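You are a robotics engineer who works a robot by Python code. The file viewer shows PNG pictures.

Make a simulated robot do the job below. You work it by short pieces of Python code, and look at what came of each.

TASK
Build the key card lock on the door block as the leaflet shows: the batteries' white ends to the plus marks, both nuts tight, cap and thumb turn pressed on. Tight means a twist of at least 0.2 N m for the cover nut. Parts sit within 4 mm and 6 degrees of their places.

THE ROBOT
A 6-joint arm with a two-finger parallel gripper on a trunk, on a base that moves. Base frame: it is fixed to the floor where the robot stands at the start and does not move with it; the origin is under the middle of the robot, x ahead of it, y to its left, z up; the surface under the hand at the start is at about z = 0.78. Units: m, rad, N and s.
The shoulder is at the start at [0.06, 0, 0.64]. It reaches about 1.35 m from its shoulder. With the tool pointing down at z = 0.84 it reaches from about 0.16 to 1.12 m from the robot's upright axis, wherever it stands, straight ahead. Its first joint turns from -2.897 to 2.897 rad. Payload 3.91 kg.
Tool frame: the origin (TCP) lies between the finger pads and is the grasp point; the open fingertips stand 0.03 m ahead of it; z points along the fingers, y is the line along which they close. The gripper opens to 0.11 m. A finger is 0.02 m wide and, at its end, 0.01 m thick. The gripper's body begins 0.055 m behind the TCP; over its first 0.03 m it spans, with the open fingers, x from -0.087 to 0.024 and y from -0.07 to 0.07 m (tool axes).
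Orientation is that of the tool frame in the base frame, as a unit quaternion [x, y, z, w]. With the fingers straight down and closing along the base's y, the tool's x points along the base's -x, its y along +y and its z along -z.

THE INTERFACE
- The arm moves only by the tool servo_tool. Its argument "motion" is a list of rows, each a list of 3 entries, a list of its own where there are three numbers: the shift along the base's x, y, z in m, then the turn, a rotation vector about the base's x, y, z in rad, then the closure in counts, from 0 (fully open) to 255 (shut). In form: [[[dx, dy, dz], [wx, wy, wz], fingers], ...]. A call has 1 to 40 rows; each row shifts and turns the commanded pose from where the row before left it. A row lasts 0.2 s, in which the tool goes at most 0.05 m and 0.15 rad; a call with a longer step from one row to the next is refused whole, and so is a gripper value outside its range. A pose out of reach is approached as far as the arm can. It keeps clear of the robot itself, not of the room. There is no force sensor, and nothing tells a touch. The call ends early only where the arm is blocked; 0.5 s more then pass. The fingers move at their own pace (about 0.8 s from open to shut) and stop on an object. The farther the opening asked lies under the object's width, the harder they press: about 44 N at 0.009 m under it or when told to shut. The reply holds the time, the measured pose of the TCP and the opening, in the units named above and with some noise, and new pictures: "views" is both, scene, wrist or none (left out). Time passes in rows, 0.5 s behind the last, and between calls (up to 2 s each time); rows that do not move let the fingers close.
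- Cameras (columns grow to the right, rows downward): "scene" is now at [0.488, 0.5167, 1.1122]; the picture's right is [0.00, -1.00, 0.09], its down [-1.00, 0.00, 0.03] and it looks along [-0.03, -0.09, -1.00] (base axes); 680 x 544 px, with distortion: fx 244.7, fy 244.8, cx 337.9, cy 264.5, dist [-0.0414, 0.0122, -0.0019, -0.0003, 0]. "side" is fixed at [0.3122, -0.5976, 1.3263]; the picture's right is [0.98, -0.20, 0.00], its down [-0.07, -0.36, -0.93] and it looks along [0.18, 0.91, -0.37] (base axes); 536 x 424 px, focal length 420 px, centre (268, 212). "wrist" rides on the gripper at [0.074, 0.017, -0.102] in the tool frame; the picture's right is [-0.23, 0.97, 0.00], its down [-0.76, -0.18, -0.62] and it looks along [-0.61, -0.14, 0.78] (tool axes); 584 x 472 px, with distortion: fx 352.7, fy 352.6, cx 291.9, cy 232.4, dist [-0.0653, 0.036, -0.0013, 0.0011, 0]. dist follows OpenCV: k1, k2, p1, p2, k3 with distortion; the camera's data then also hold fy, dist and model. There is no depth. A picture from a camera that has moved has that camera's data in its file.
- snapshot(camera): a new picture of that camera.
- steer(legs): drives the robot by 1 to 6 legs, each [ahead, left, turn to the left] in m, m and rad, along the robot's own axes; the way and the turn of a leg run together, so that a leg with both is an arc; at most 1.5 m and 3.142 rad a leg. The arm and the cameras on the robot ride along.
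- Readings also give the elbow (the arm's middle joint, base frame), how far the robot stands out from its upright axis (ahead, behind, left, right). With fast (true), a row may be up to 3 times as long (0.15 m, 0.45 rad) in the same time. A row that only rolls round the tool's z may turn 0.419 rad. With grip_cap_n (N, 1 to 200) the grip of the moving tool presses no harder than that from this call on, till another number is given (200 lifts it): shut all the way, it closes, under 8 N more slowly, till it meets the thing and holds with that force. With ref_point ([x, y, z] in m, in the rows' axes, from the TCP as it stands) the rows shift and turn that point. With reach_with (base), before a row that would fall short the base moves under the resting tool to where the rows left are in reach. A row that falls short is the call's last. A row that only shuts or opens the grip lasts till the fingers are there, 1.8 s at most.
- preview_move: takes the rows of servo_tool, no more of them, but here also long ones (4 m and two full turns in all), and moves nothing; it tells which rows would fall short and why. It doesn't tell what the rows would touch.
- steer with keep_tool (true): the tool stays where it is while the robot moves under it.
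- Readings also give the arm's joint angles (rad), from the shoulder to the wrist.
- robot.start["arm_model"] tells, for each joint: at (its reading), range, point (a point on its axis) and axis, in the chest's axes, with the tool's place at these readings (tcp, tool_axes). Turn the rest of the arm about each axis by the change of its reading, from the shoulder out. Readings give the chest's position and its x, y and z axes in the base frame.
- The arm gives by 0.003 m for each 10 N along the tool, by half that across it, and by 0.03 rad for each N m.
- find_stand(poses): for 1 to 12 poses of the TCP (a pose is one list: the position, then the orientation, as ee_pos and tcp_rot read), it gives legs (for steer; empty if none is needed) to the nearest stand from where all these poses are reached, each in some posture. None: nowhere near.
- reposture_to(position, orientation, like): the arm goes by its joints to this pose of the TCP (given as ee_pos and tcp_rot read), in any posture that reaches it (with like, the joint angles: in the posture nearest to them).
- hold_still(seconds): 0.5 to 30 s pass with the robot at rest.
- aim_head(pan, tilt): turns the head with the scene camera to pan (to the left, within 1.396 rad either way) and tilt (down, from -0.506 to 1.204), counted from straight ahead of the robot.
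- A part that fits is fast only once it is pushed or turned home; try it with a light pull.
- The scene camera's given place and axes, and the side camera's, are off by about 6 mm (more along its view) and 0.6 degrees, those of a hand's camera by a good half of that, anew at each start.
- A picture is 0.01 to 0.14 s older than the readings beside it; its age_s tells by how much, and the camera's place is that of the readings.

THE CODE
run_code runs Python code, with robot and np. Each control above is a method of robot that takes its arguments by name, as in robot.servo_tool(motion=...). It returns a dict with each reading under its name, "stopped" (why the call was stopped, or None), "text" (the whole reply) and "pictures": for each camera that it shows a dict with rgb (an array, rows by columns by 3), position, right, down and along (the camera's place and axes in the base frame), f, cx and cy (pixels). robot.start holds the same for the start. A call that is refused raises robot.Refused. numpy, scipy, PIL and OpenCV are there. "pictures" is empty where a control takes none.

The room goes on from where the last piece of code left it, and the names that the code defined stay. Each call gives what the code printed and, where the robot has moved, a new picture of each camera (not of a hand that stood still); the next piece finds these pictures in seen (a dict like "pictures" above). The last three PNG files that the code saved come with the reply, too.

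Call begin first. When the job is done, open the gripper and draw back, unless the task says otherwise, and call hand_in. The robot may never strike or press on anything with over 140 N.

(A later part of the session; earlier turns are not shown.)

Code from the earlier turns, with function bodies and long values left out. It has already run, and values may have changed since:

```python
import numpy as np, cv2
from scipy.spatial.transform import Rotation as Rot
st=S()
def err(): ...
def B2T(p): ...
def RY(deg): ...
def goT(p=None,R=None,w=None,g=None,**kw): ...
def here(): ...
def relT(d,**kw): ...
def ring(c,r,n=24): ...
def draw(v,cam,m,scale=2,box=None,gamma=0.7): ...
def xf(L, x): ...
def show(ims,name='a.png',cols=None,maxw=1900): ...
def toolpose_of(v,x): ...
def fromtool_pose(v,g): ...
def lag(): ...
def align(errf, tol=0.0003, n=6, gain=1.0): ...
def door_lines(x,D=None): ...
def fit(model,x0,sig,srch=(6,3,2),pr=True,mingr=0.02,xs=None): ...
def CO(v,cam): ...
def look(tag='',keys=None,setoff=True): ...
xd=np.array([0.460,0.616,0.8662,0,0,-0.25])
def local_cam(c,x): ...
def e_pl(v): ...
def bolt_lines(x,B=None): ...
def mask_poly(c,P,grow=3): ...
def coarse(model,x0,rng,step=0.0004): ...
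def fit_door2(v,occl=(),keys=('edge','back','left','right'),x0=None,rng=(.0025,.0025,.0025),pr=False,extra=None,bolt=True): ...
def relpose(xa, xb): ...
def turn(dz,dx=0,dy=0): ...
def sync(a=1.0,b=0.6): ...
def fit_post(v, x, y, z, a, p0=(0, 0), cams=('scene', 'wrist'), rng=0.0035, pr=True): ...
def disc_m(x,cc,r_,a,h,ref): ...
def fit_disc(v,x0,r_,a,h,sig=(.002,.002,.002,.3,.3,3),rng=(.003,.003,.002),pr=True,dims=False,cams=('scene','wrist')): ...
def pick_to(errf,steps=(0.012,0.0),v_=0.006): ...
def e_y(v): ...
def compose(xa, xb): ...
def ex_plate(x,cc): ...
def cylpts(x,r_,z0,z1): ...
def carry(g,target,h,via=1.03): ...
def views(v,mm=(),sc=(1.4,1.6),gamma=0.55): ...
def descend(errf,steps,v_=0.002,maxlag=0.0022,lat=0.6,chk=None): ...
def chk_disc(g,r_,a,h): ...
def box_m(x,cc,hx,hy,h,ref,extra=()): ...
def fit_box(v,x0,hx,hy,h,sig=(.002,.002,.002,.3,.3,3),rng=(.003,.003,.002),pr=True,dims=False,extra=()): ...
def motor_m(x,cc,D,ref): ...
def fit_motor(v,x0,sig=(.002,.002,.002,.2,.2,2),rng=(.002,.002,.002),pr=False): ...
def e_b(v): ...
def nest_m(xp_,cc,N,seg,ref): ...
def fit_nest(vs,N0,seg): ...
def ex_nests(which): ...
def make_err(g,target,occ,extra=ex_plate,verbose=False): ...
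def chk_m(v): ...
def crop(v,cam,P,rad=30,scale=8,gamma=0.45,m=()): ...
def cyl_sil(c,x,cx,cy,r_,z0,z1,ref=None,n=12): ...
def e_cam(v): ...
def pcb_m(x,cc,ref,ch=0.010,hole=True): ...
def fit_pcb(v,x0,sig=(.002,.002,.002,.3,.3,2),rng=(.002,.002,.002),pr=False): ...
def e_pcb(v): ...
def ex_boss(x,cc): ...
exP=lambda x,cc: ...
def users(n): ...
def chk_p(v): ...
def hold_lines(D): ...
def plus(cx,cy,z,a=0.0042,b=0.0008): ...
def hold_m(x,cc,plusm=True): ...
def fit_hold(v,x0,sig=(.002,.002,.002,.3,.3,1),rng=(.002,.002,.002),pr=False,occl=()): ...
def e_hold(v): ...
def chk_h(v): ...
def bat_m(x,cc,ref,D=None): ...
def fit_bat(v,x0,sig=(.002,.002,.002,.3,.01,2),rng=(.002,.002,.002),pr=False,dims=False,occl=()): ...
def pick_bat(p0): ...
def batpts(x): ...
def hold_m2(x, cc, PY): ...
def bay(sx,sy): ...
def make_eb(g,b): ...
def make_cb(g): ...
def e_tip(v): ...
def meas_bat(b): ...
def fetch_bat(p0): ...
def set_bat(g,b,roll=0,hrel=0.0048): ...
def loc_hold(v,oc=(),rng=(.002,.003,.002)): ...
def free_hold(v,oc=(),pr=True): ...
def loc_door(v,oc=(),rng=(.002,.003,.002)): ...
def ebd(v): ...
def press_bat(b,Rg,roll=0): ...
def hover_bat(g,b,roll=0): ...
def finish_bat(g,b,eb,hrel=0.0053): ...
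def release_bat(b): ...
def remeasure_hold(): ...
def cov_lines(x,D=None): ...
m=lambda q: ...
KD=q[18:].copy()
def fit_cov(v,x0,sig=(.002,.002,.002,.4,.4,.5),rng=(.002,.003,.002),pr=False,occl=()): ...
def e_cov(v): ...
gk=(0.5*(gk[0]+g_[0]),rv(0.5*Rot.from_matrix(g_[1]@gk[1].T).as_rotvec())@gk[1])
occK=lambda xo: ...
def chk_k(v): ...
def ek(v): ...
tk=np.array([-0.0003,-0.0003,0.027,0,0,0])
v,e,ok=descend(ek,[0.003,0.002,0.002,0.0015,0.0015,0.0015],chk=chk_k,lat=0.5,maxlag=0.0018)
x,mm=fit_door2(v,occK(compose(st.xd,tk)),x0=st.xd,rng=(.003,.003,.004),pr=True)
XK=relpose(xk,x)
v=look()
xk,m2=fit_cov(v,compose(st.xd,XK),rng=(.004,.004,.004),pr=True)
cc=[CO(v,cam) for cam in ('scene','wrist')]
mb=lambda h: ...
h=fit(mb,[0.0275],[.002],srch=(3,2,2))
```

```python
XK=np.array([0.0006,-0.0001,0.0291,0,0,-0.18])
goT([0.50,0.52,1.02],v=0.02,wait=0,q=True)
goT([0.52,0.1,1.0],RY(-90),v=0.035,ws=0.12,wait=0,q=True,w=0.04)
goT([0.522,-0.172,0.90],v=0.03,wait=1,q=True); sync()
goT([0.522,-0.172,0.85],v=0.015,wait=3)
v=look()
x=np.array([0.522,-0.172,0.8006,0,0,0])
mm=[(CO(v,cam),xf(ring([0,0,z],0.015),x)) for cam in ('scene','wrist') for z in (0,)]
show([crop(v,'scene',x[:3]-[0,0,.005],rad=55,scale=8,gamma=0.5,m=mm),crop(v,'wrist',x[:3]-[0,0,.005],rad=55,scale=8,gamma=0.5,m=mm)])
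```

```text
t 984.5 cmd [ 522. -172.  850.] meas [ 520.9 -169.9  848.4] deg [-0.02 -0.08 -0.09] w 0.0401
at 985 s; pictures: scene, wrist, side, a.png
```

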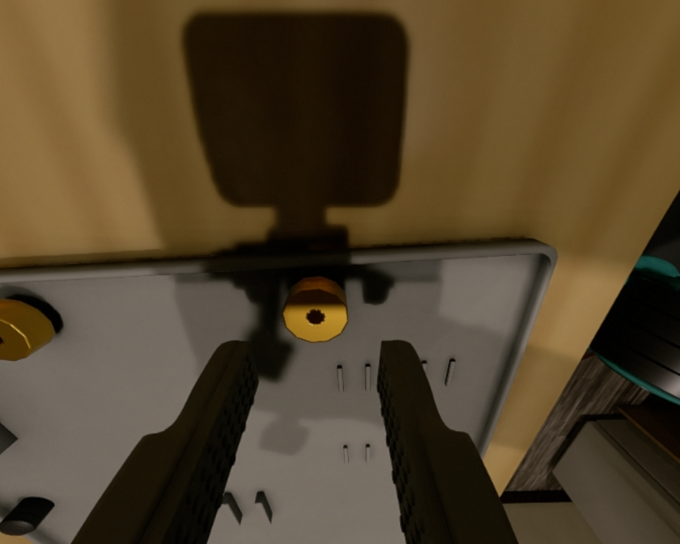

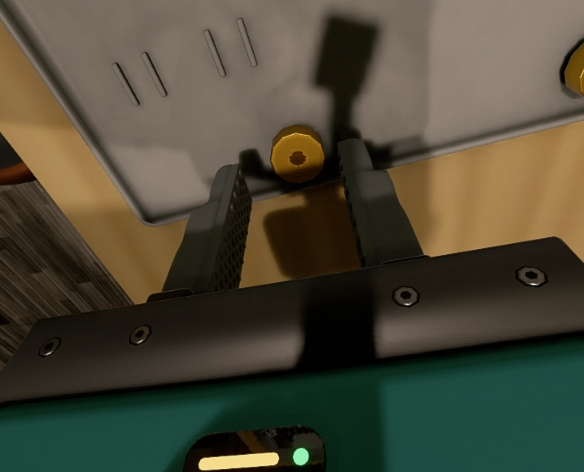

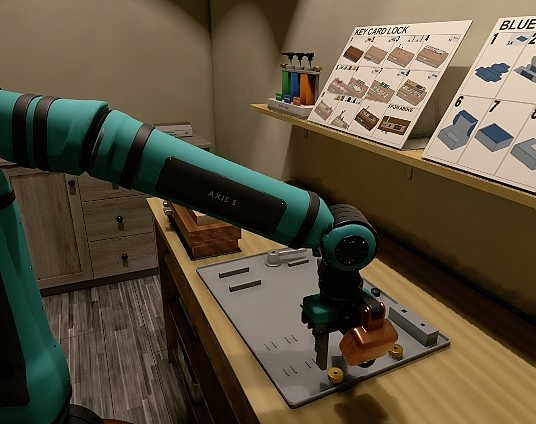

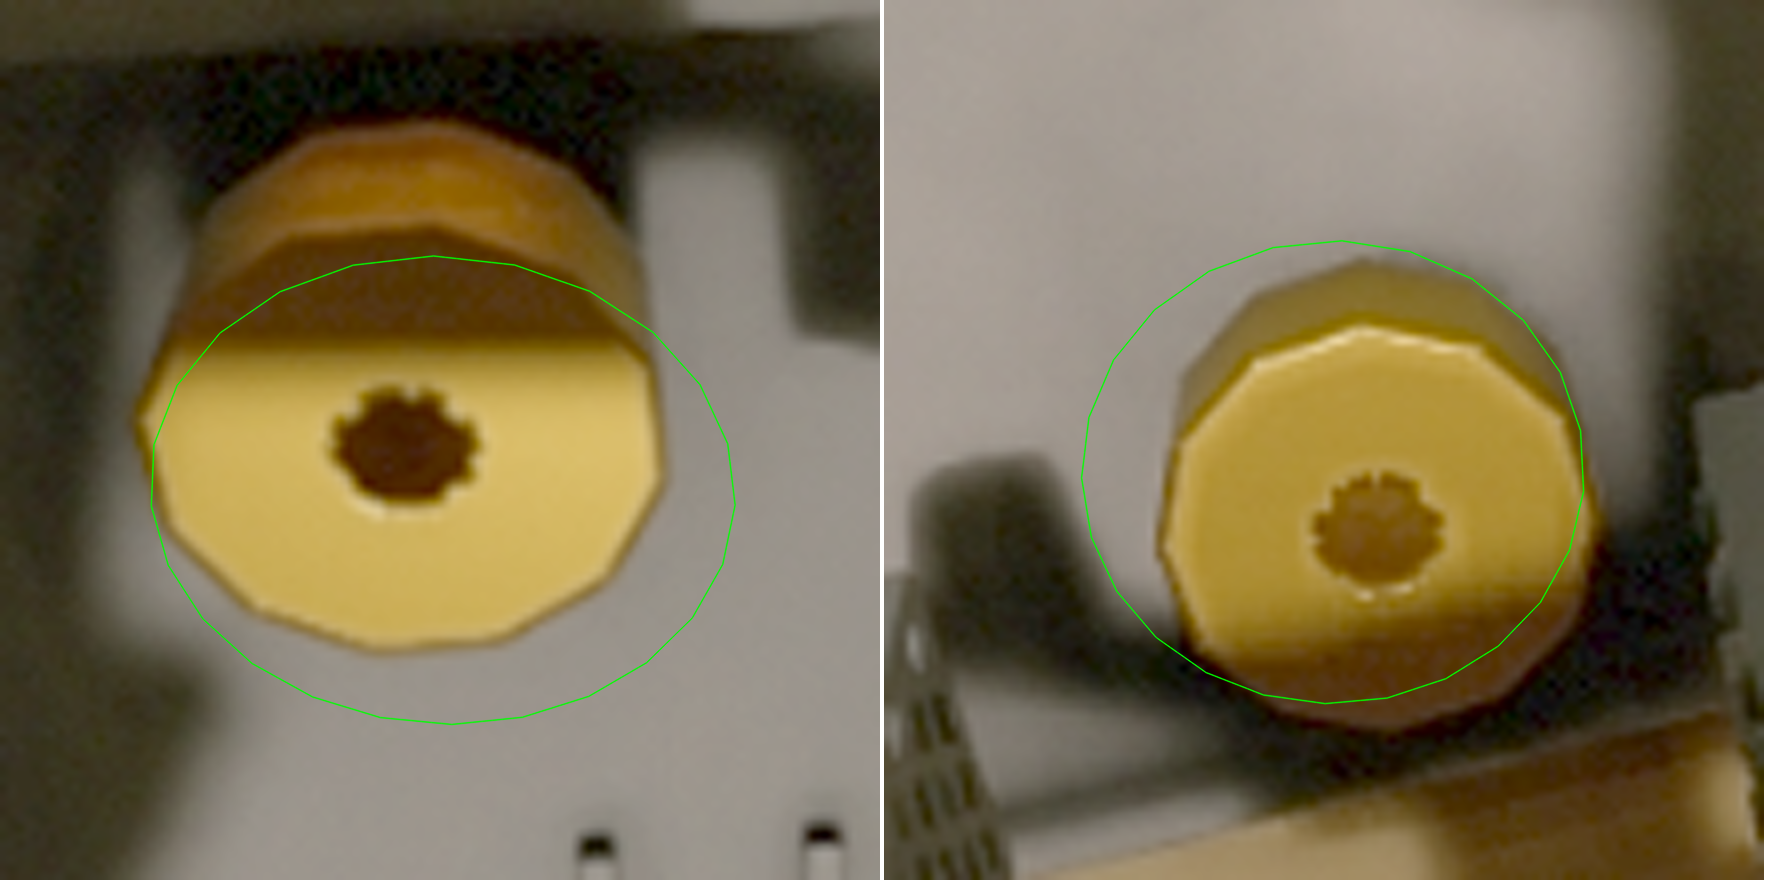

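```python
ND=np.array([0.0134,0.0035,0.013])
def nut_m(x,cc,ref,D=None,bottom=True):
    R_,hr,h=ND if D is None else D; out=[]; a=np.radians(15+30*np.arange(13)); Pn=np.c_[R_*np.cos(a),R_*np.sin(a),0*a]
    for c in cc:
        C=local_cam(c,ref); out+=[(c,xf(Pn,x)),(c,xf(ring([0,0,0],hr,12),x))]
        if bottom:
            for k in range(12):
                n=np.radians(30+30*k)
                if C[0]*np.cos(n)+C[1]*np.sin(n)>R_+0.012: out.append((c,xf(Pn[k:k+2]-[0,0,h],x)))
    return out
def fit_nut(v,x0,sig=(.002,.002,.002,.3,.3,4),rng=(.003,.003,.002),pr=False,dims=False,yaws=(0,),bottom=True):
    cc=[CO(v,cam) for cam in ('scene','wrist')]; res=[]
    for dy in yaws:
        xi=np.array(x0,float); xi[3:6]=np.degrees((Rot.from_rotvec(np.radians(xi[3:6]))*Rot.from_rotvec([0,0,np.radians(dy)])).as_rotvec())
        m=lambda x,xi=xi:nut_m(x[:6],cc,xi,x[6:] if dims else None,bottom)
        x=coarse(m,np.r_[xi,ND if dims else []],rng,0.0005); x=fit(m,x,list(sig)+([.0005,.0005,.002] if dims else []),srch=(3,2,2),pr=False); res.append((fit.q[1],x,m,fit.q))
    _,x,m,fit.q=min(res,key=lambda t:t[0])
    if pr: print('nut',np.round(x,4),np.round(fit.q,2))
    return x,m(x)
x,mm=fit_nut(v,np.array([0.5242,-0.1745,0.800,0,0,0]),pr=True,dims=True,yaws=(-10,0,10))
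show([draw(v,'scene',mm,8,'auto',0.5),draw(v,'wrist',mm,8,'auto',0.5)])
```

```text
nut [ 0.5239 -0.1758  0.8006  0.1317  0.0076  5.8543  0.0132  0.0037  0.0107] [343.     0.24   0.83]
at 985 s; pictures: a.png
```

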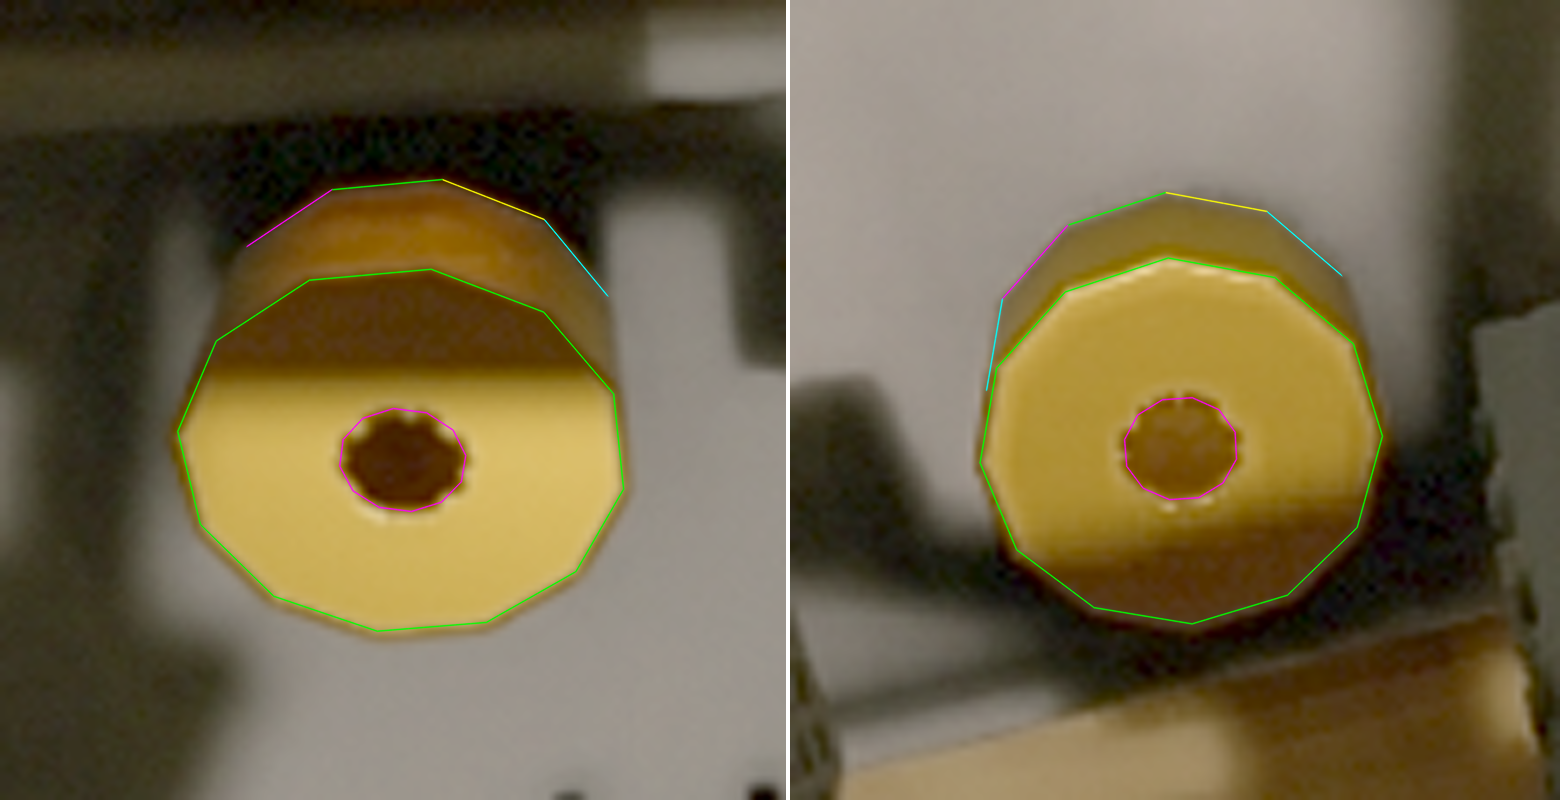

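```python
ND=x[6:].copy(); st.xn=x[:6].copy()
def pick_nut(yaw_tool):
    yn=st.xn[5]
    goT(R=RY(yaw_tool),w=0.035,wait=2,q=True)
    def ef(v):
        x,mm=fit_nut(v,np.r_[st.xn[:3],0,0,yn],pr=True); st.xn=x; v['mm']=mm
        return x[:3]+[0,0,0.0293-0.010]-B2T(v['p'])
    v,e=pick_to(ef,steps=(0.012,0.0))
    for k in range(2):
        if max(abs(e[:2]))>0.0005: relT([e[0]*.6,e[1]*.6,0],wait=1,q=True); v=look(); e=ef(v); print('  ',np.round(e*1e3,1))
    goT(g=255,wait=4,grip_cap_n=200)
    relT([0,0,0.012],v=0.004,wait=1,q=True)
    relT([0,0,0.035],v=0.015,wait=2)
    v=look(); x0=np.r_[B2T(v['p'])-[0,0,0.0193],0,0,yn]
    x,mm=fit_nut(v,x0,sig=(.002,.002,.002,1.5,1.5,3),pr=True); g=toolpose_of(v,x); print(np.round(g[0]*1e3,2)); v['mm']=mm
    return v,g
v,gn=pick_nut(-90+5.85); print(gn)
show([draw(v,'scene',v['mm'],8,'auto',0.5),draw(v,'wrist',v['mm'],8,'auto',0.5)])
```

```text
nut [ 0.5243 -0.1761  0.8008  0.0424  0.0872  6.0329] [342.     0.28   0.75]
   err [  2.3  -4.1 -29.9]
nut [ 0.5242 -0.1756  0.8013  0.0739 -0.0438  6.0844] [345.     0.32   0.74]
   err [ -0.1   0.5 -11.5]
nut [ 0.525  -0.1756  0.8013  0.4377 -0.0746  7.1363] [323.     0.46   0.57]
   err [ 0.9 -0.  -0. ]
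nut [ 0.5247 -0.1753  0.8013  0.3047 -0.1057  7.0659] [335.     0.44   0.61]
   [0.1 0.3 0. ]
t 991.2 cmd [ 524.7 -175.6  820.6] meas [ 521.6 -176.   820.1] deg [ 0.09  0.24 -0.12] w 0.025
t 993.3 cmd [ 524.7 -175.6  867.6] meas [ 522.7 -174.6  867.1] deg [ 0.09  0.24 -0.12] w 0.025
nut [ 0.5246 -0.1753  0.8486  1.4071  0.9054  5.9268] [231.     0.4    0.71]
[ 0.27 -0.01 18.95]
(array([ 0.0003, -0.    ,  0.019 ]), array([[ 0.0037,  0.9997, -0.0232],
       [ 0.9999, -0.0034,  0.0106],
       [ 0.0105, -0.0233, -0.9997]]))
at 994 s; pictures: scene, wrist, side, a.png
```

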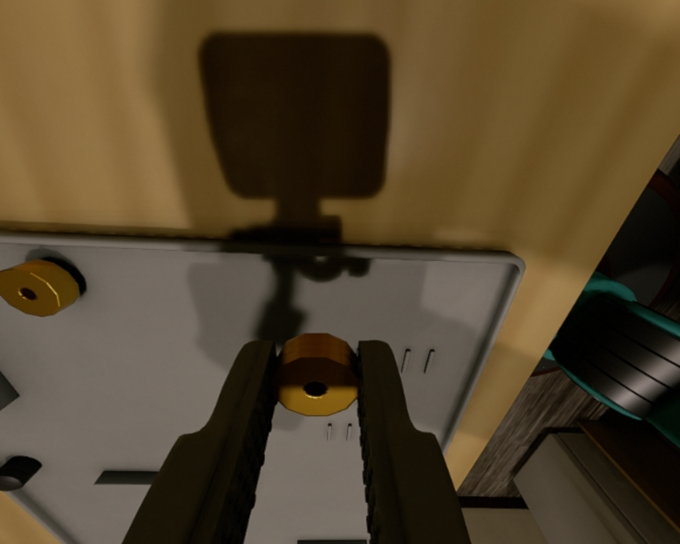

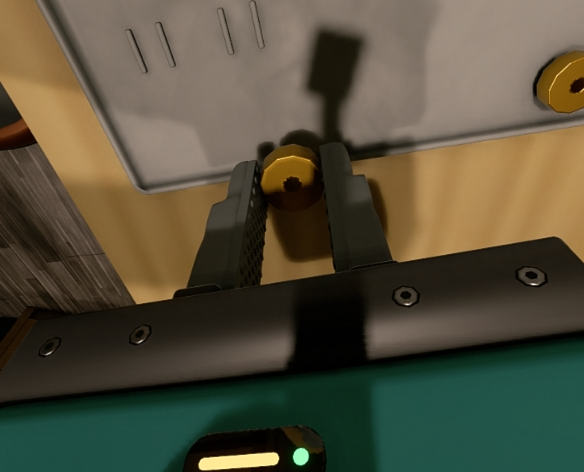

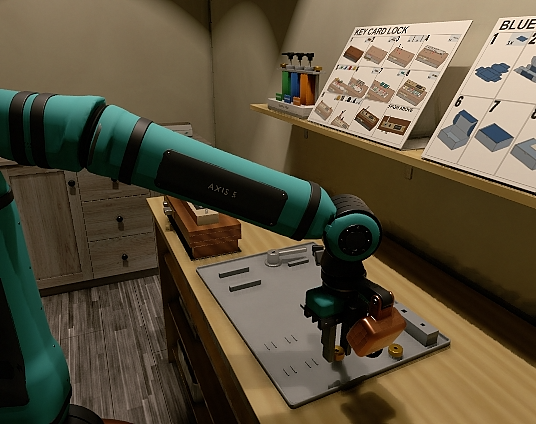

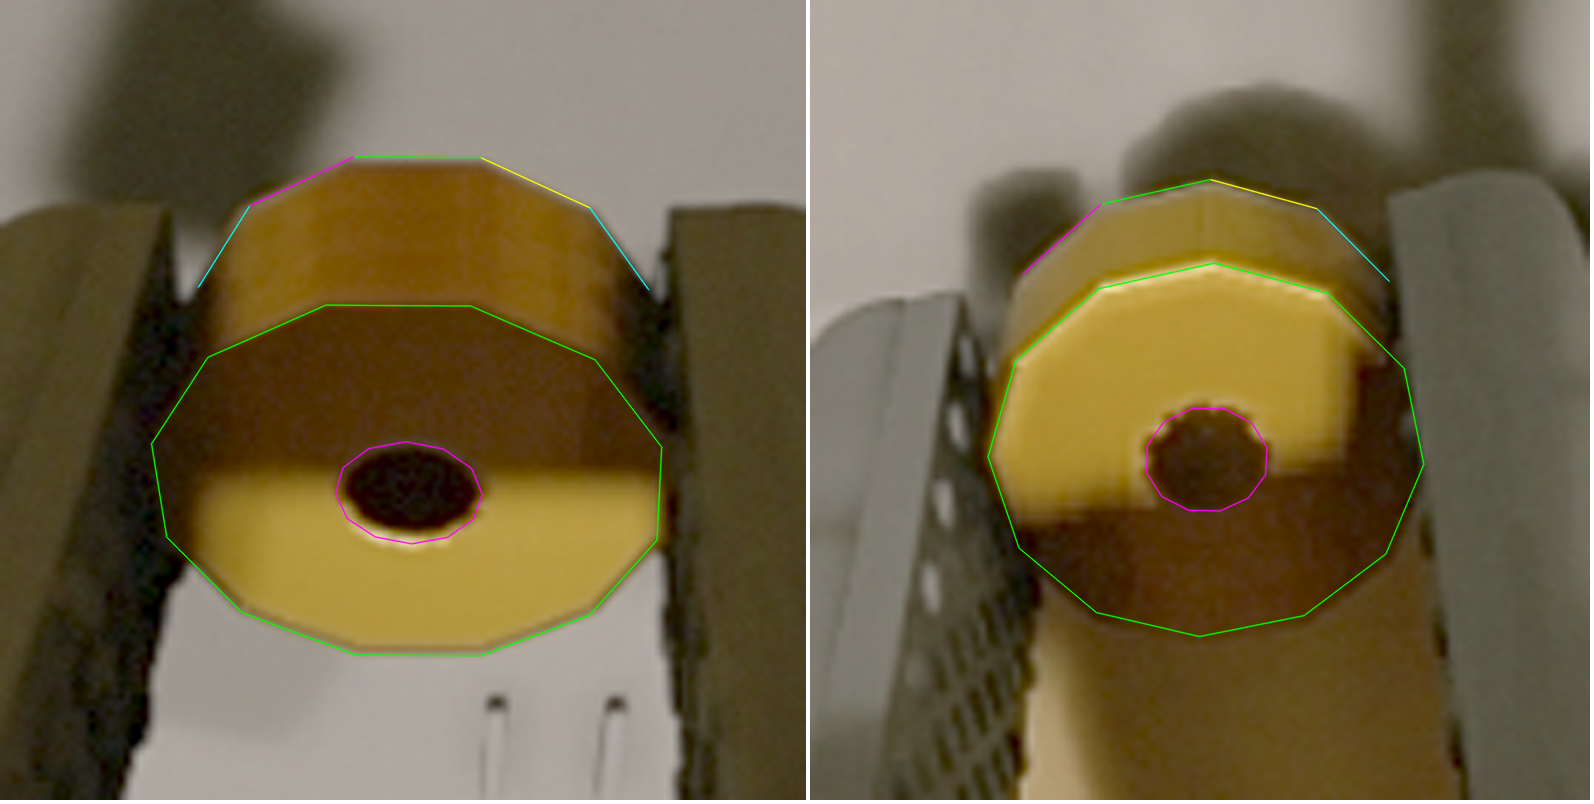

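```python
RDn=np.diag([-1.,1,-1]); gn=(np.array([0.0002,0,0.019]),RDn)
fixed_occ=[]
def posts_occ(x):
    out=[cylpts(compose(x,np.array([0,y,0,0,0,0])),r_,0.029,z) for y,r_,z in ((0.072,.003,.042),(-.2245,.003,.042),(0.032,.006,.072),(-.032,.0045,.042))]
    return out+[xf(P,x) for P in fixed_occ]
def loc_all(v,oc=(),rng=(.003,.003,.003)):
    cd=[CO(v,cam) for cam in ('scene','wrist')]; x0=st.xd
    for c in cd:
        for P in list(oc)+posts_occ(x0): mask_poly(c,P)
    ck_=[dict(c) for c in cd]
    for c in cd: mask_poly(c,occK(compose(x0,XK))[0])
    def m(x):
        K=cov_lines(compose(x,XK))
        return [(c,door_lines(x)[k]) for c in cd for k in ('edge','back','left','right')]+[(c,bolt_lines(x)) for c in cd]+[(c,K[k]) for c in ck_ for k in ('far','near','left','right','label')]
    x=coarse(m,x0,rng,0.0006); x=fit(m,x,[.002,.002,.002,.2,.2,.4],srch=(4,3,2,2),pr=False); st.xd=np.r_[x[:3],xd[3:]]; v['mm']=m(x); v['xd']=x; v['fq']=fit.q
    if fit.q[2]<0.7: print('   q',np.round(fit.q,2))
    return x
def make_e(g,target,occ):
    def f(v):
        v['xo']=xo=fromtool_pose(v,g); x=loc_all(v,occ(xo)); xt=compose(x,target); v['rel']=relpose(xo,xt); return xt[:3]-xo[:3]
    return f
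occN=lambda xo:[cylpts(xo,0.0136,0,-0.012)]
goT([0.52,-0.10,1.0],v=0.03,wait=0,q=True)
goT([0.52,0.1,1.02],RY(0),v=0.035,ws=0.12,wait=0,q=True)
tn=np.array([0,-0.2245,0.0291+0.0143,0,0,80])
carry(gn,tn,0.045)
en=make_e(gn,tn,occN); v=look(); e=en(v); print(np.round(e*1e3,2),v['fq'],np.round(v['rel'][3:],2))
print([k for k in st.last.keys()] if hasattr(st,'last') else dir(st))
views(v)
```

```text
t 1005.6 cmd [459.1 391.7 973.6] meas [458.6 391.5 973.7] deg [-0.19 -0.13  0.03] w 0.025
Traceback (most recent call last):
  File "code144", line 27, in <module>
    en=make_e(gn,tn,occN); v=look(); e=en(v); print(np.round(e*1e3,2),v['fq'],np.round(v['rel'][3:],2))
                                       ~~^^^
  File "code144", line 20, in f
    v['xo']=xo=fromtool_pose(v,g); x=loc_all(v,occ(xo)); xt=compose(x,target); v['rel']=relpose(xo,xt); return xt[:3]-xo[:3]
                                     ~~~~~~~^^^^^^^^^^^
  File "code144", line 9, in loc_all
    for P in list(oc)+posts_occ(x0): mask_poly(c,P)
                                     ~~~~~~~~~^^^^^
  File "code62", line 8, in mask_poly
    ar,I=cv2.intersectConvexConvex(hull,lim)
         ~~~~~~~~~~~~~~~~~~~~~~~~~^^^^^^^^^^
cv2.error: OpenCV(4.12.0) /io/opencv/modules/imgproc/src/geometry.cpp:502: error: (-215:Assertion failed) p1.depth() == CV_32S || p1.depth() == CV_32F in function 'intersectConvexConvex'
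at 1006 s; pictures: scene, wrist, side
```

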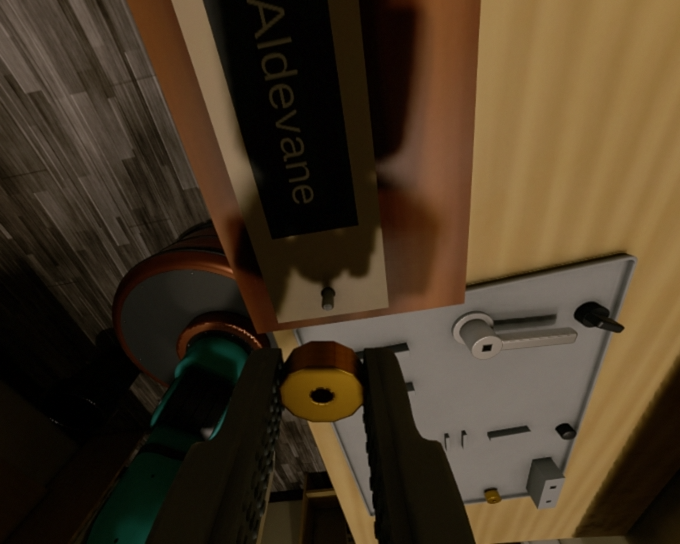

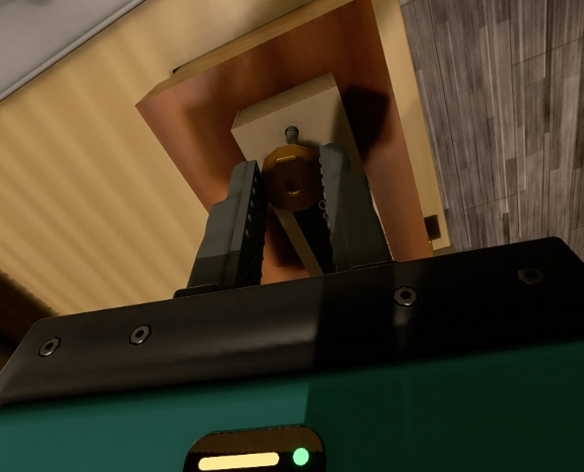

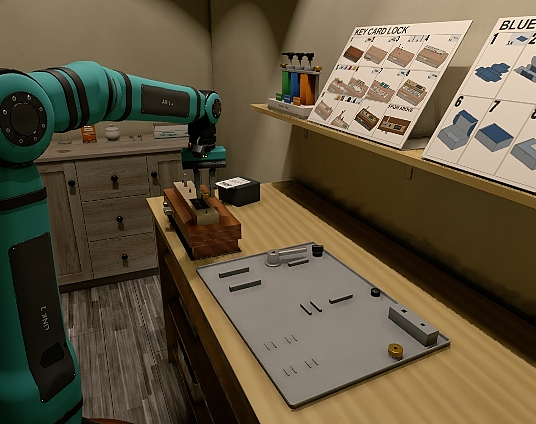

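```python
_mp=mask_poly
def mask_poly(c,P,grow=3):
    Q=np.array(P)
    if ((Q-c['position'])@c['along']>0.008).sum()<3: return
    _mp(c,P,grow)
v=look(); e=en(v); print(np.round(e*1e3,2),v['fq'],np.round(v['rel'][3:],2))
def fit_stud(v,y,oc=()):
    x=v['xd']; cc=[CO(v,cam) for cam in ('scene','wrist')]
    for c in cc:
        for P in oc: mask_poly(c,P)
    x0=compose(x,np.array([0,y,0.042,0,0,0]))
    def m(q):
        out=[]
        for c in cc:
            C=local_cam(c,x0); th=np.arctan2(C[1],C[0]); out.append((c,xf(ring([0,0,0],0.0017,10),q)))
            for s_ in (1,-1):
                t=th+s_*np.pi/2; out.append((c,xf([[.0025*np.cos(t),.0025*np.sin(t),z] for z in (-.002,-.011)],q)))
        return out
    q=coarse(m,x0,(.0015,.0015,.001),0.0003); q=fit(m,q,[.001,.001,.001,.1,.1,.01],srch=(2,2),pr=False); print('stud',np.round(relpose(q,x0)[:3]*1e3,2),np.round(fit.q,2)); return q,m(q)
q,m1=fit_stud(v,-0.2245,occN(v['xo']))
show([draw(v,'scene',m1,10,'auto',0.5),draw(v,'wrist',m1,10,'auto',0.5)],'b.png'); views(v)
```

```text
[  0.76   1.25 -42.96] (579, np.float64(0.10352694748926701), np.float64(0.9706390328151986)) [-0.3   0.42  0.04]
stud [ 0.39 -0.81 -1.1 ] [60.    0.56  0.52]
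at 1006 s; pictures: scene, wrist, side, b.png, a.png
```

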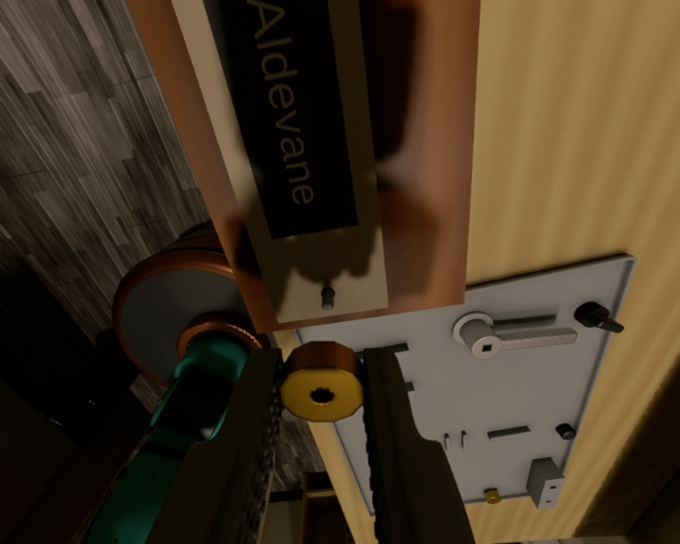

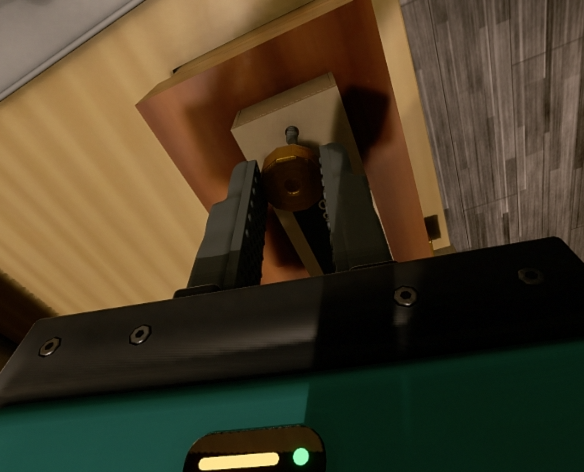

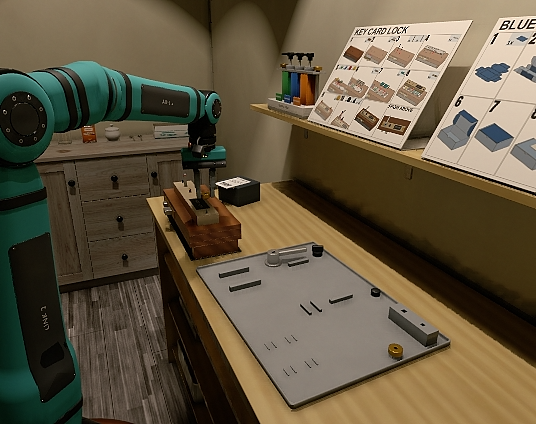

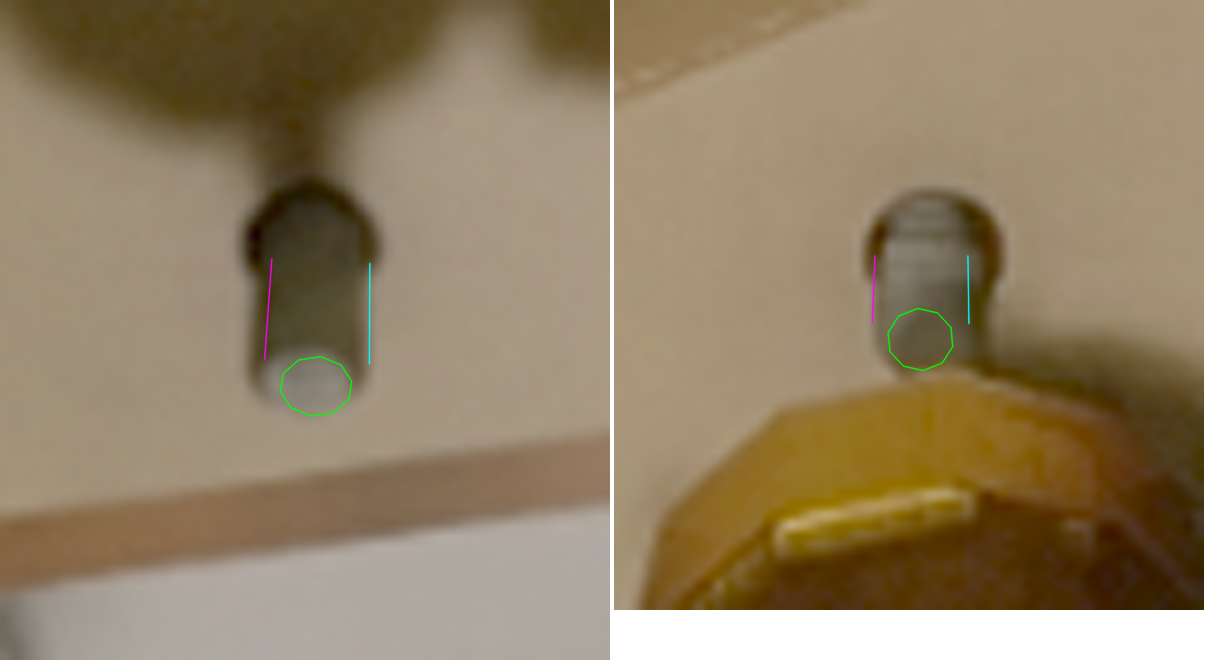

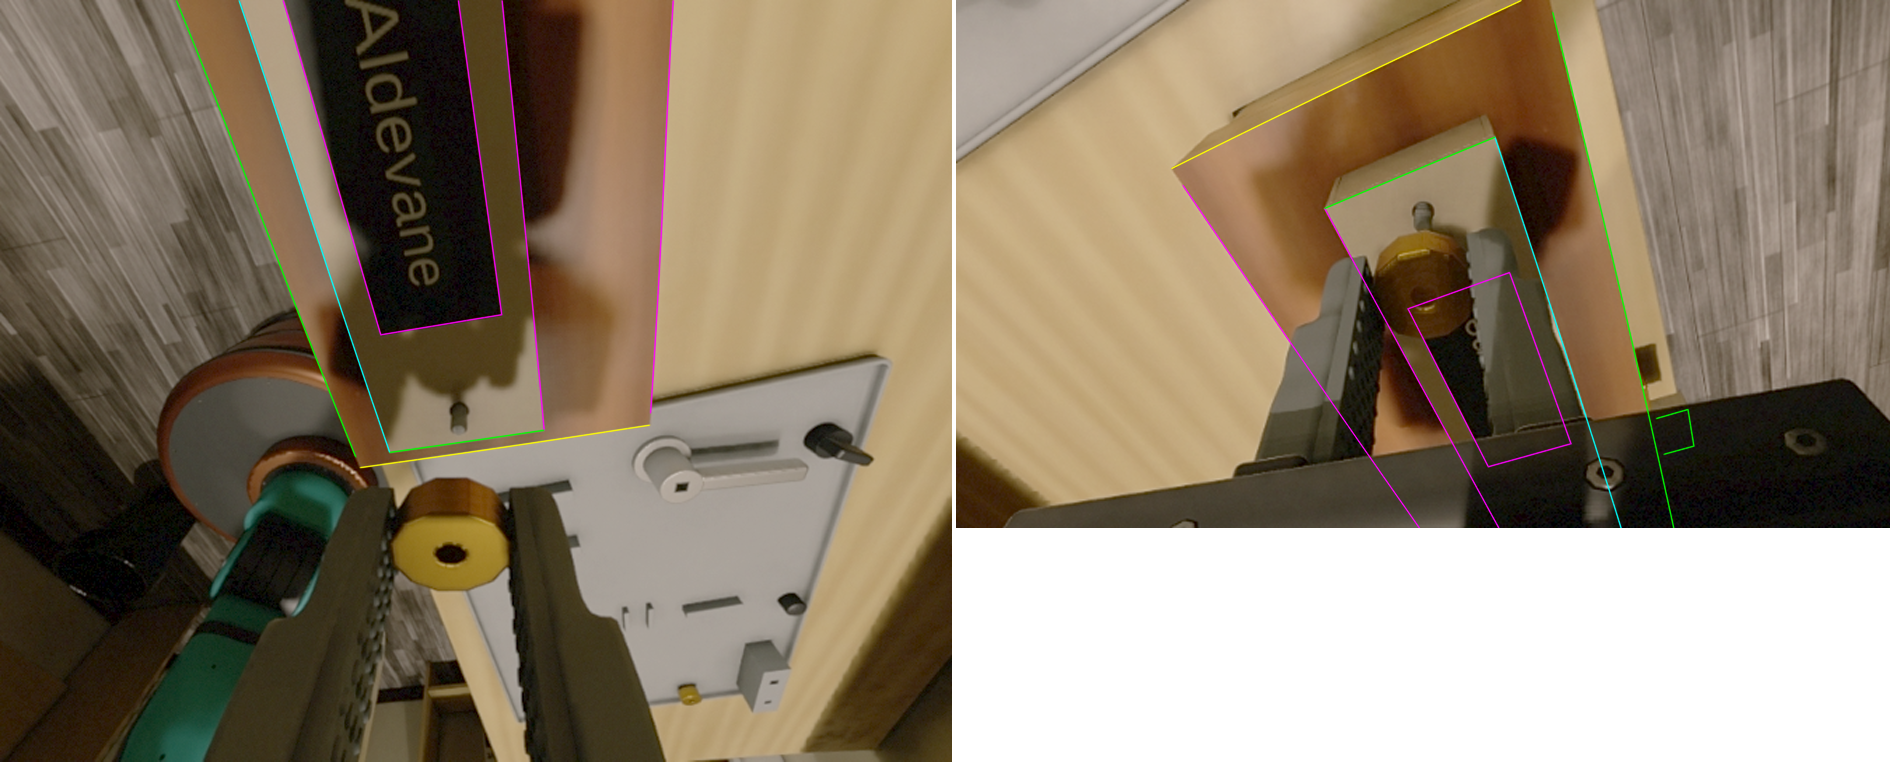

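```python
tn=np.array([0.0001,-0.2247,0.0291+0.0143,0,0,80]); en=make_e(gn,tn,occN)
goT(R=turn(0,0.25,-0.2),wait=1,q=True)
v,e,ok=align(en,tol=0.0008,gain=0.7)
v,e,ok=descend(en,[0.014,0.011]); print(v['rel'][3:])
v,e,ok=align(en,tol=0.0004,gain=0.55)
def chk_n(v):
    x0=fromtool_pose(v,gn); x,mm=fit_nut(v,x0,sig=(.001,.001,.002,3,3,4),rng=(0,0,.002)); q=relpose(x,x0); v['mh']=mm; v['qn']=q
    print('      in hand',np.round(q[:3]*1e3,1),np.round(q[3:],1),np.round(fit.q,2))
    return not(abs(q[2])>0.0015 or max(abs(q[3:5]))>4)
v,e,ok=descend(en,[0.003,0.002,0.002,0.002,0.002,0.002,0.002],chk=chk_n,lat=0.4,maxlag=0.0015)
views(v,v.get('mh',[]))
```

```text
err mm [  0.63   1.3  -43.53]
   err mm [  0.51   0.36 -42.96]
   down 14.0: err mm [ -0.39   0.14 -28.48] lag -0.5 w 0.025
   down 11.0: err mm [  0.24   1.27 -18.01] lag 0.3 w 0.025
[-0.1476 -0.0804  0.0508]
   err mm [  0.23   1.24 -18.04]
   err mm [ -0.04  -0.58 -17.81]
   err mm [ -0.07  -0.56 -17.77]
   err mm [  0.23   0.47 -17.77]
   err mm [  0.08  -0.45 -17.26]
   err mm [  0.12  -0.34 -17.79]
   down 3.0: err mm [  0.45   0.67 -15.7 ] lag 0.9 w 0.025
      in hand [ 0.1 -0.1  0.3] [ 0.2  0.6 -1.1] [220.     0.56   0.6 ]
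   down 2.0: err mm [  0.38   0.91 -12.58] lag -0.7 w 0.025
      in hand [ 0.2 -0.1  0.4] [-0.1  0.8 -0.1] [227.     0.41   0.68]
   down 2.0: err mm [ -0.46   0.42 -10.35] lag -0.6 w 0.025
      in hand [ 0.2 -0.2  0.4] [-0.1  0.8 -0.1] [229.     0.43   0.66]
   down 2.0: err mm [ 0.63  0.37 -8.78] lag 0.1 w 0.025
      in hand [ 0.2 -0.1  0.4] [-0.4  0.9  0.1] [227.     0.42   0.71]
   down 2.0: err mm [-0.32  0.61 -6.76] lag 0.1 w 0.025
      in hand [0.2 0.  0.4] [-0.8  1.   0.1] [228.     0.38   0.72]
   down 2.0: err mm [ 0.12  0.09 -4.81] lag 0.1 w 0.025
      in hand [ 0.1 -0.2  0.2] [-0.1  0.7  0.9] [227.     0.36   0.74]
   down 2.0: err mm [ 0.12  0.08 -4.8 ] lag 2.0 w 0.025
      in hand [ 0.1 -0.2  0.2] [-0.1  0.7  0.8] [227.     0.34   0.7 ]
   BLOCKED
at 1026 s; pictures: scene, wrist, side, a.png
```

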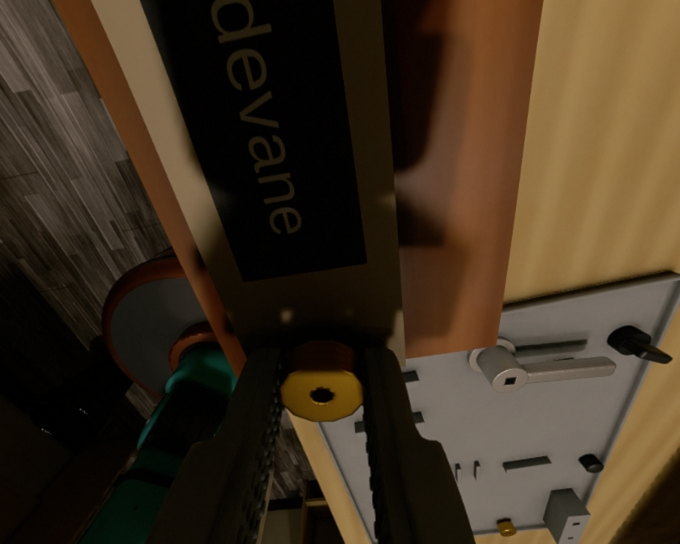

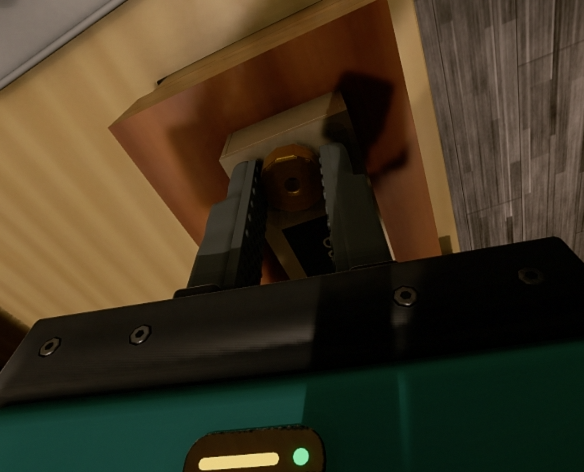

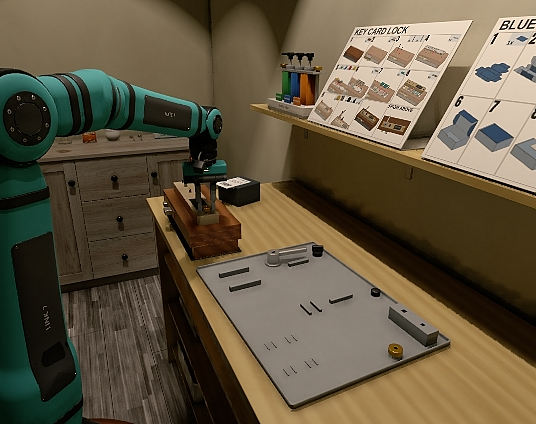

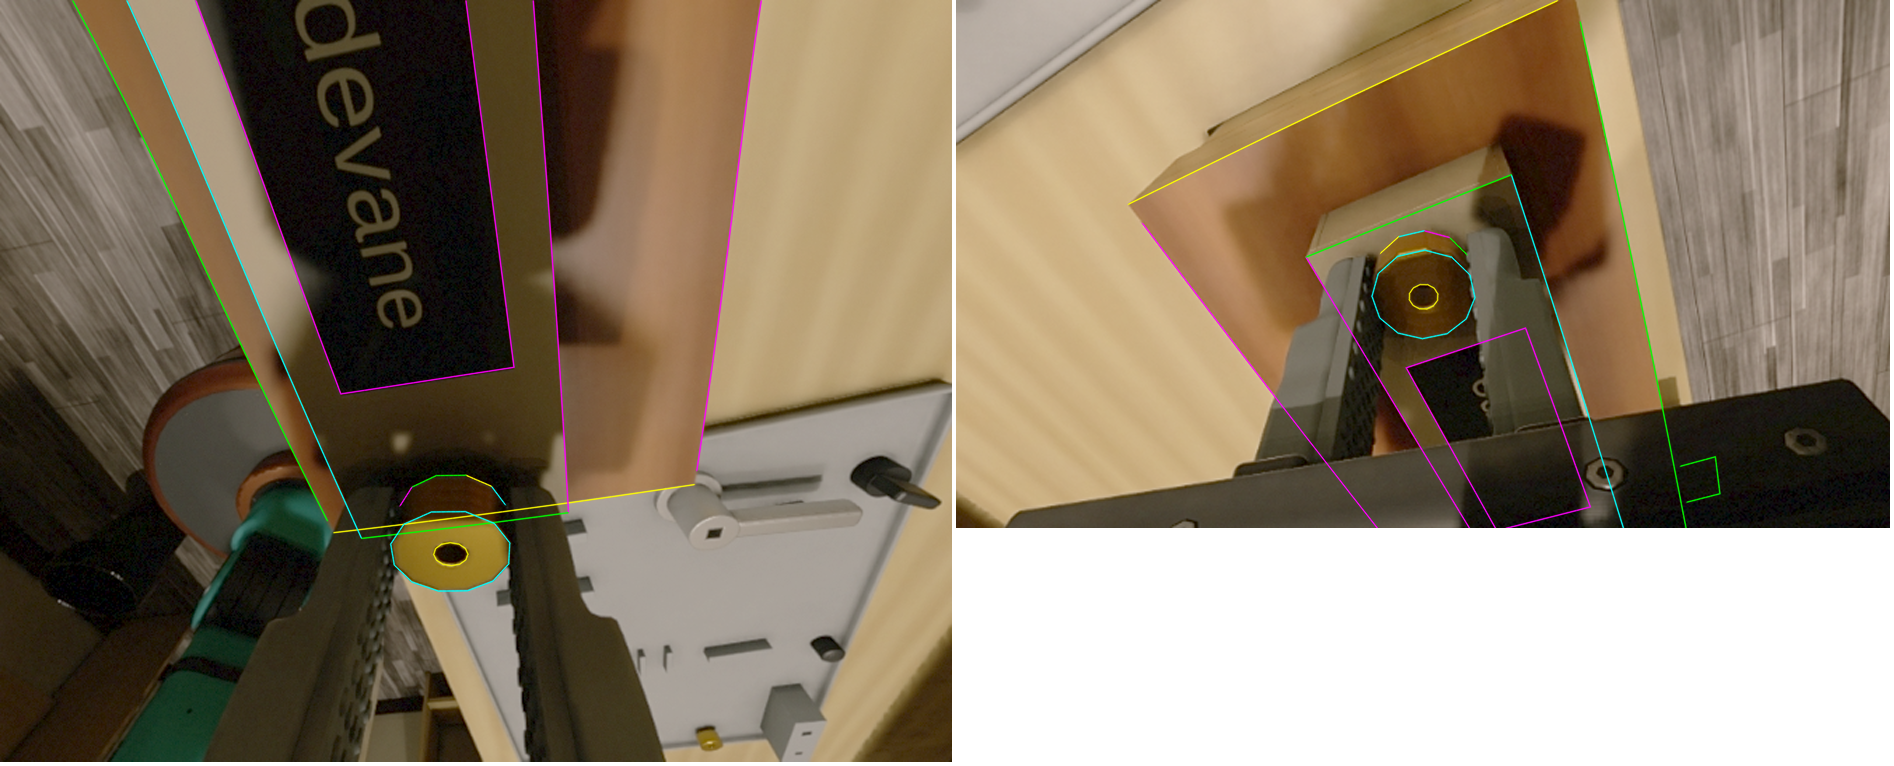

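```python
print([k for k in st.r.keys()]); 
def joints():
    for k in st.r:
        if 'joint' in k: return np.round(np.degrees(st.r[k]),1)
print(joints())
def twist_lag(): return np.degrees(err()[1][2])
def screw(en,steps,pre=0.0012,lagmax=1.3):
    # st.comp: how far the hand is commanded below where it is
    v=look(); e=en(v)
    for d in steps:
        z0=e[2]
        goT(here()+[0,0,-max(0,min(0.001,pre-st.comp))],R=turn(-d),ws=0.07,wait=2,q=True); st.comp+=max(0,min(0.001,pre-st.comp))
        v=look(); e=en(v); st.comp-=e[2]-z0; st.turned+=d; tl=twist_lag()
        x0=fromtool_pose(v,gn); x,mm=fit_nut(v,x0,sig=(.001,.001,.002,3,3,4),rng=(0,0,.002)); q=relpose(x,x0); v['mh']=mm
        print('turned %d err'%st.turned,np.round(e*1e3,2),'comp %.1f twistlag %.2f'%(st.comp*1e3,tl),'nut in hand',np.round(q[:3]*1e3,1),np.round(q[5],1),'w',v['w'],'j7',joints()[-1])
        if tl>lagmax or abs(q[5])>5: print('resists'); return v,e,True
    return v,e,False
st.comp=0.002; st.turned=0
v,e,t=screw(en,[15,15,30,30,30])
```

```text
['stopped', 'text', 't', 'ee_pos', 'tcp_rot', 'grip_width', 'joint angles', 'elbow', "joints allow a turn about the tool's z of", 'robot x, y, heading', 'stands out', 'chest position', 'chest axes', 'head pan, tilt', 'pictures']
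[-57.4  -1.8   0.  106.3   0.1  75.5 -34.3]
turned 15 err [ 0.14  0.05 -4.75] comp 1.9 twistlag 0.02 nut in hand [ 0.2 -0.2  0.2] -0.8 w 0.025 j7 -19.3
turned 30 err [ 0.02  0.06 -4.65] comp 1.8 twistlag 0.00 nut in hand [ 0.1 -0.4  0.3] 1.6 w 0.025 j7 -4.6
turned 60 err [-0.41  0.7  -3.14] comp 0.3 twistlag -0.06 nut in hand [-0.2 -0.3 -0.1] -1.1 w 0.025 j7 25.7
turned 90 err [-0.06  0.02 -4.38] comp 2.4 twistlag 0.20 nut in hand [-0.1 -0.3 -0.1] 0.4 w 0.025 j7 55.5
turned 120 err [-0.08  0.04 -4.31] comp 2.4 twistlag 0.12 nut in hand [-0.2  0.  -0.2] 0.8 w 0.025 j7 85.5
at 1037 s; pictures: scene, wrist, side
```

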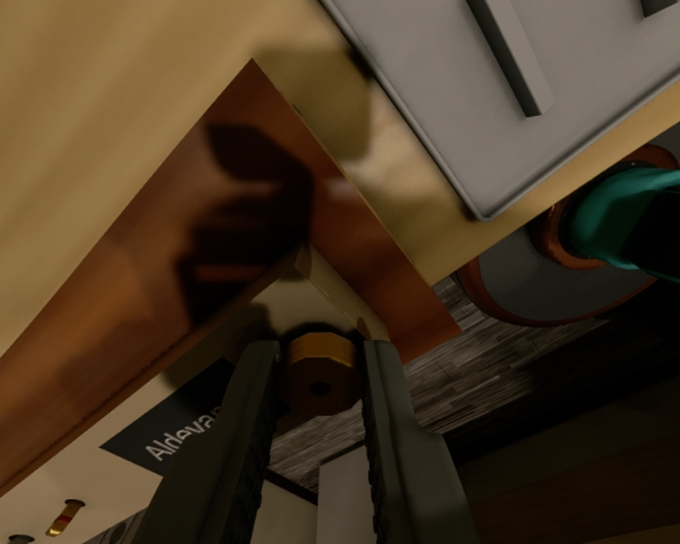

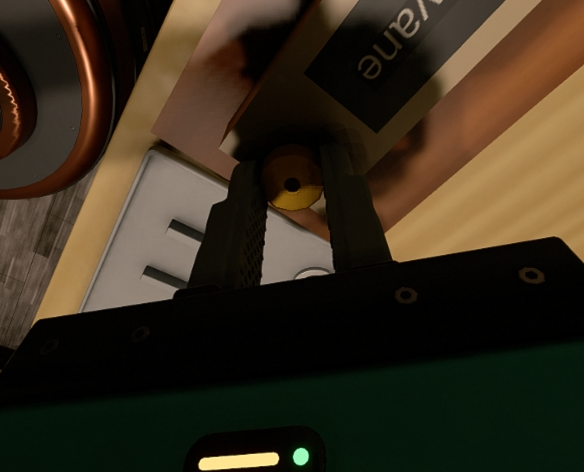

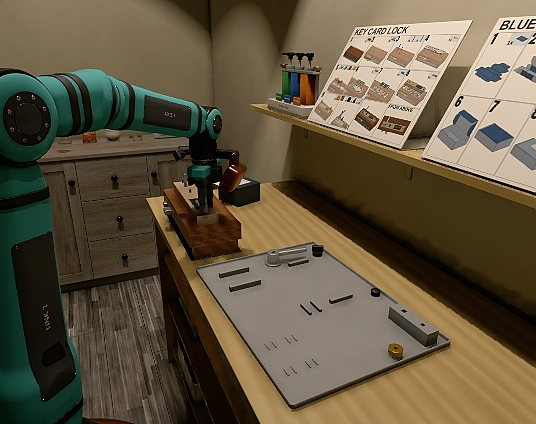

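```python
print(st.r["joints allow a turn about the tool's z of"])
v,e,t=screw(en,[30,30]); print(st.r["joints allow a turn about the tool's z of"])
views(v,v['mh'])
```

```text
[1.396, -4.363]
turned 150 err [ 0.05  0.13 -4.22] comp 2.3 twistlag -0.00 nut in hand [-0.2  0.   0. ] 0.0 w 0.025 j7 115.7
turned 180 err [ 0.05  0.14 -4.19] comp 2.3 twistlag 0.36 nut in hand [-0.  -0.2 -0. ] 0.6 w 0.025 j7 145.4
[0.349, -5.411]
at 1042 s; pictures: scene, wrist, side, a.png
```

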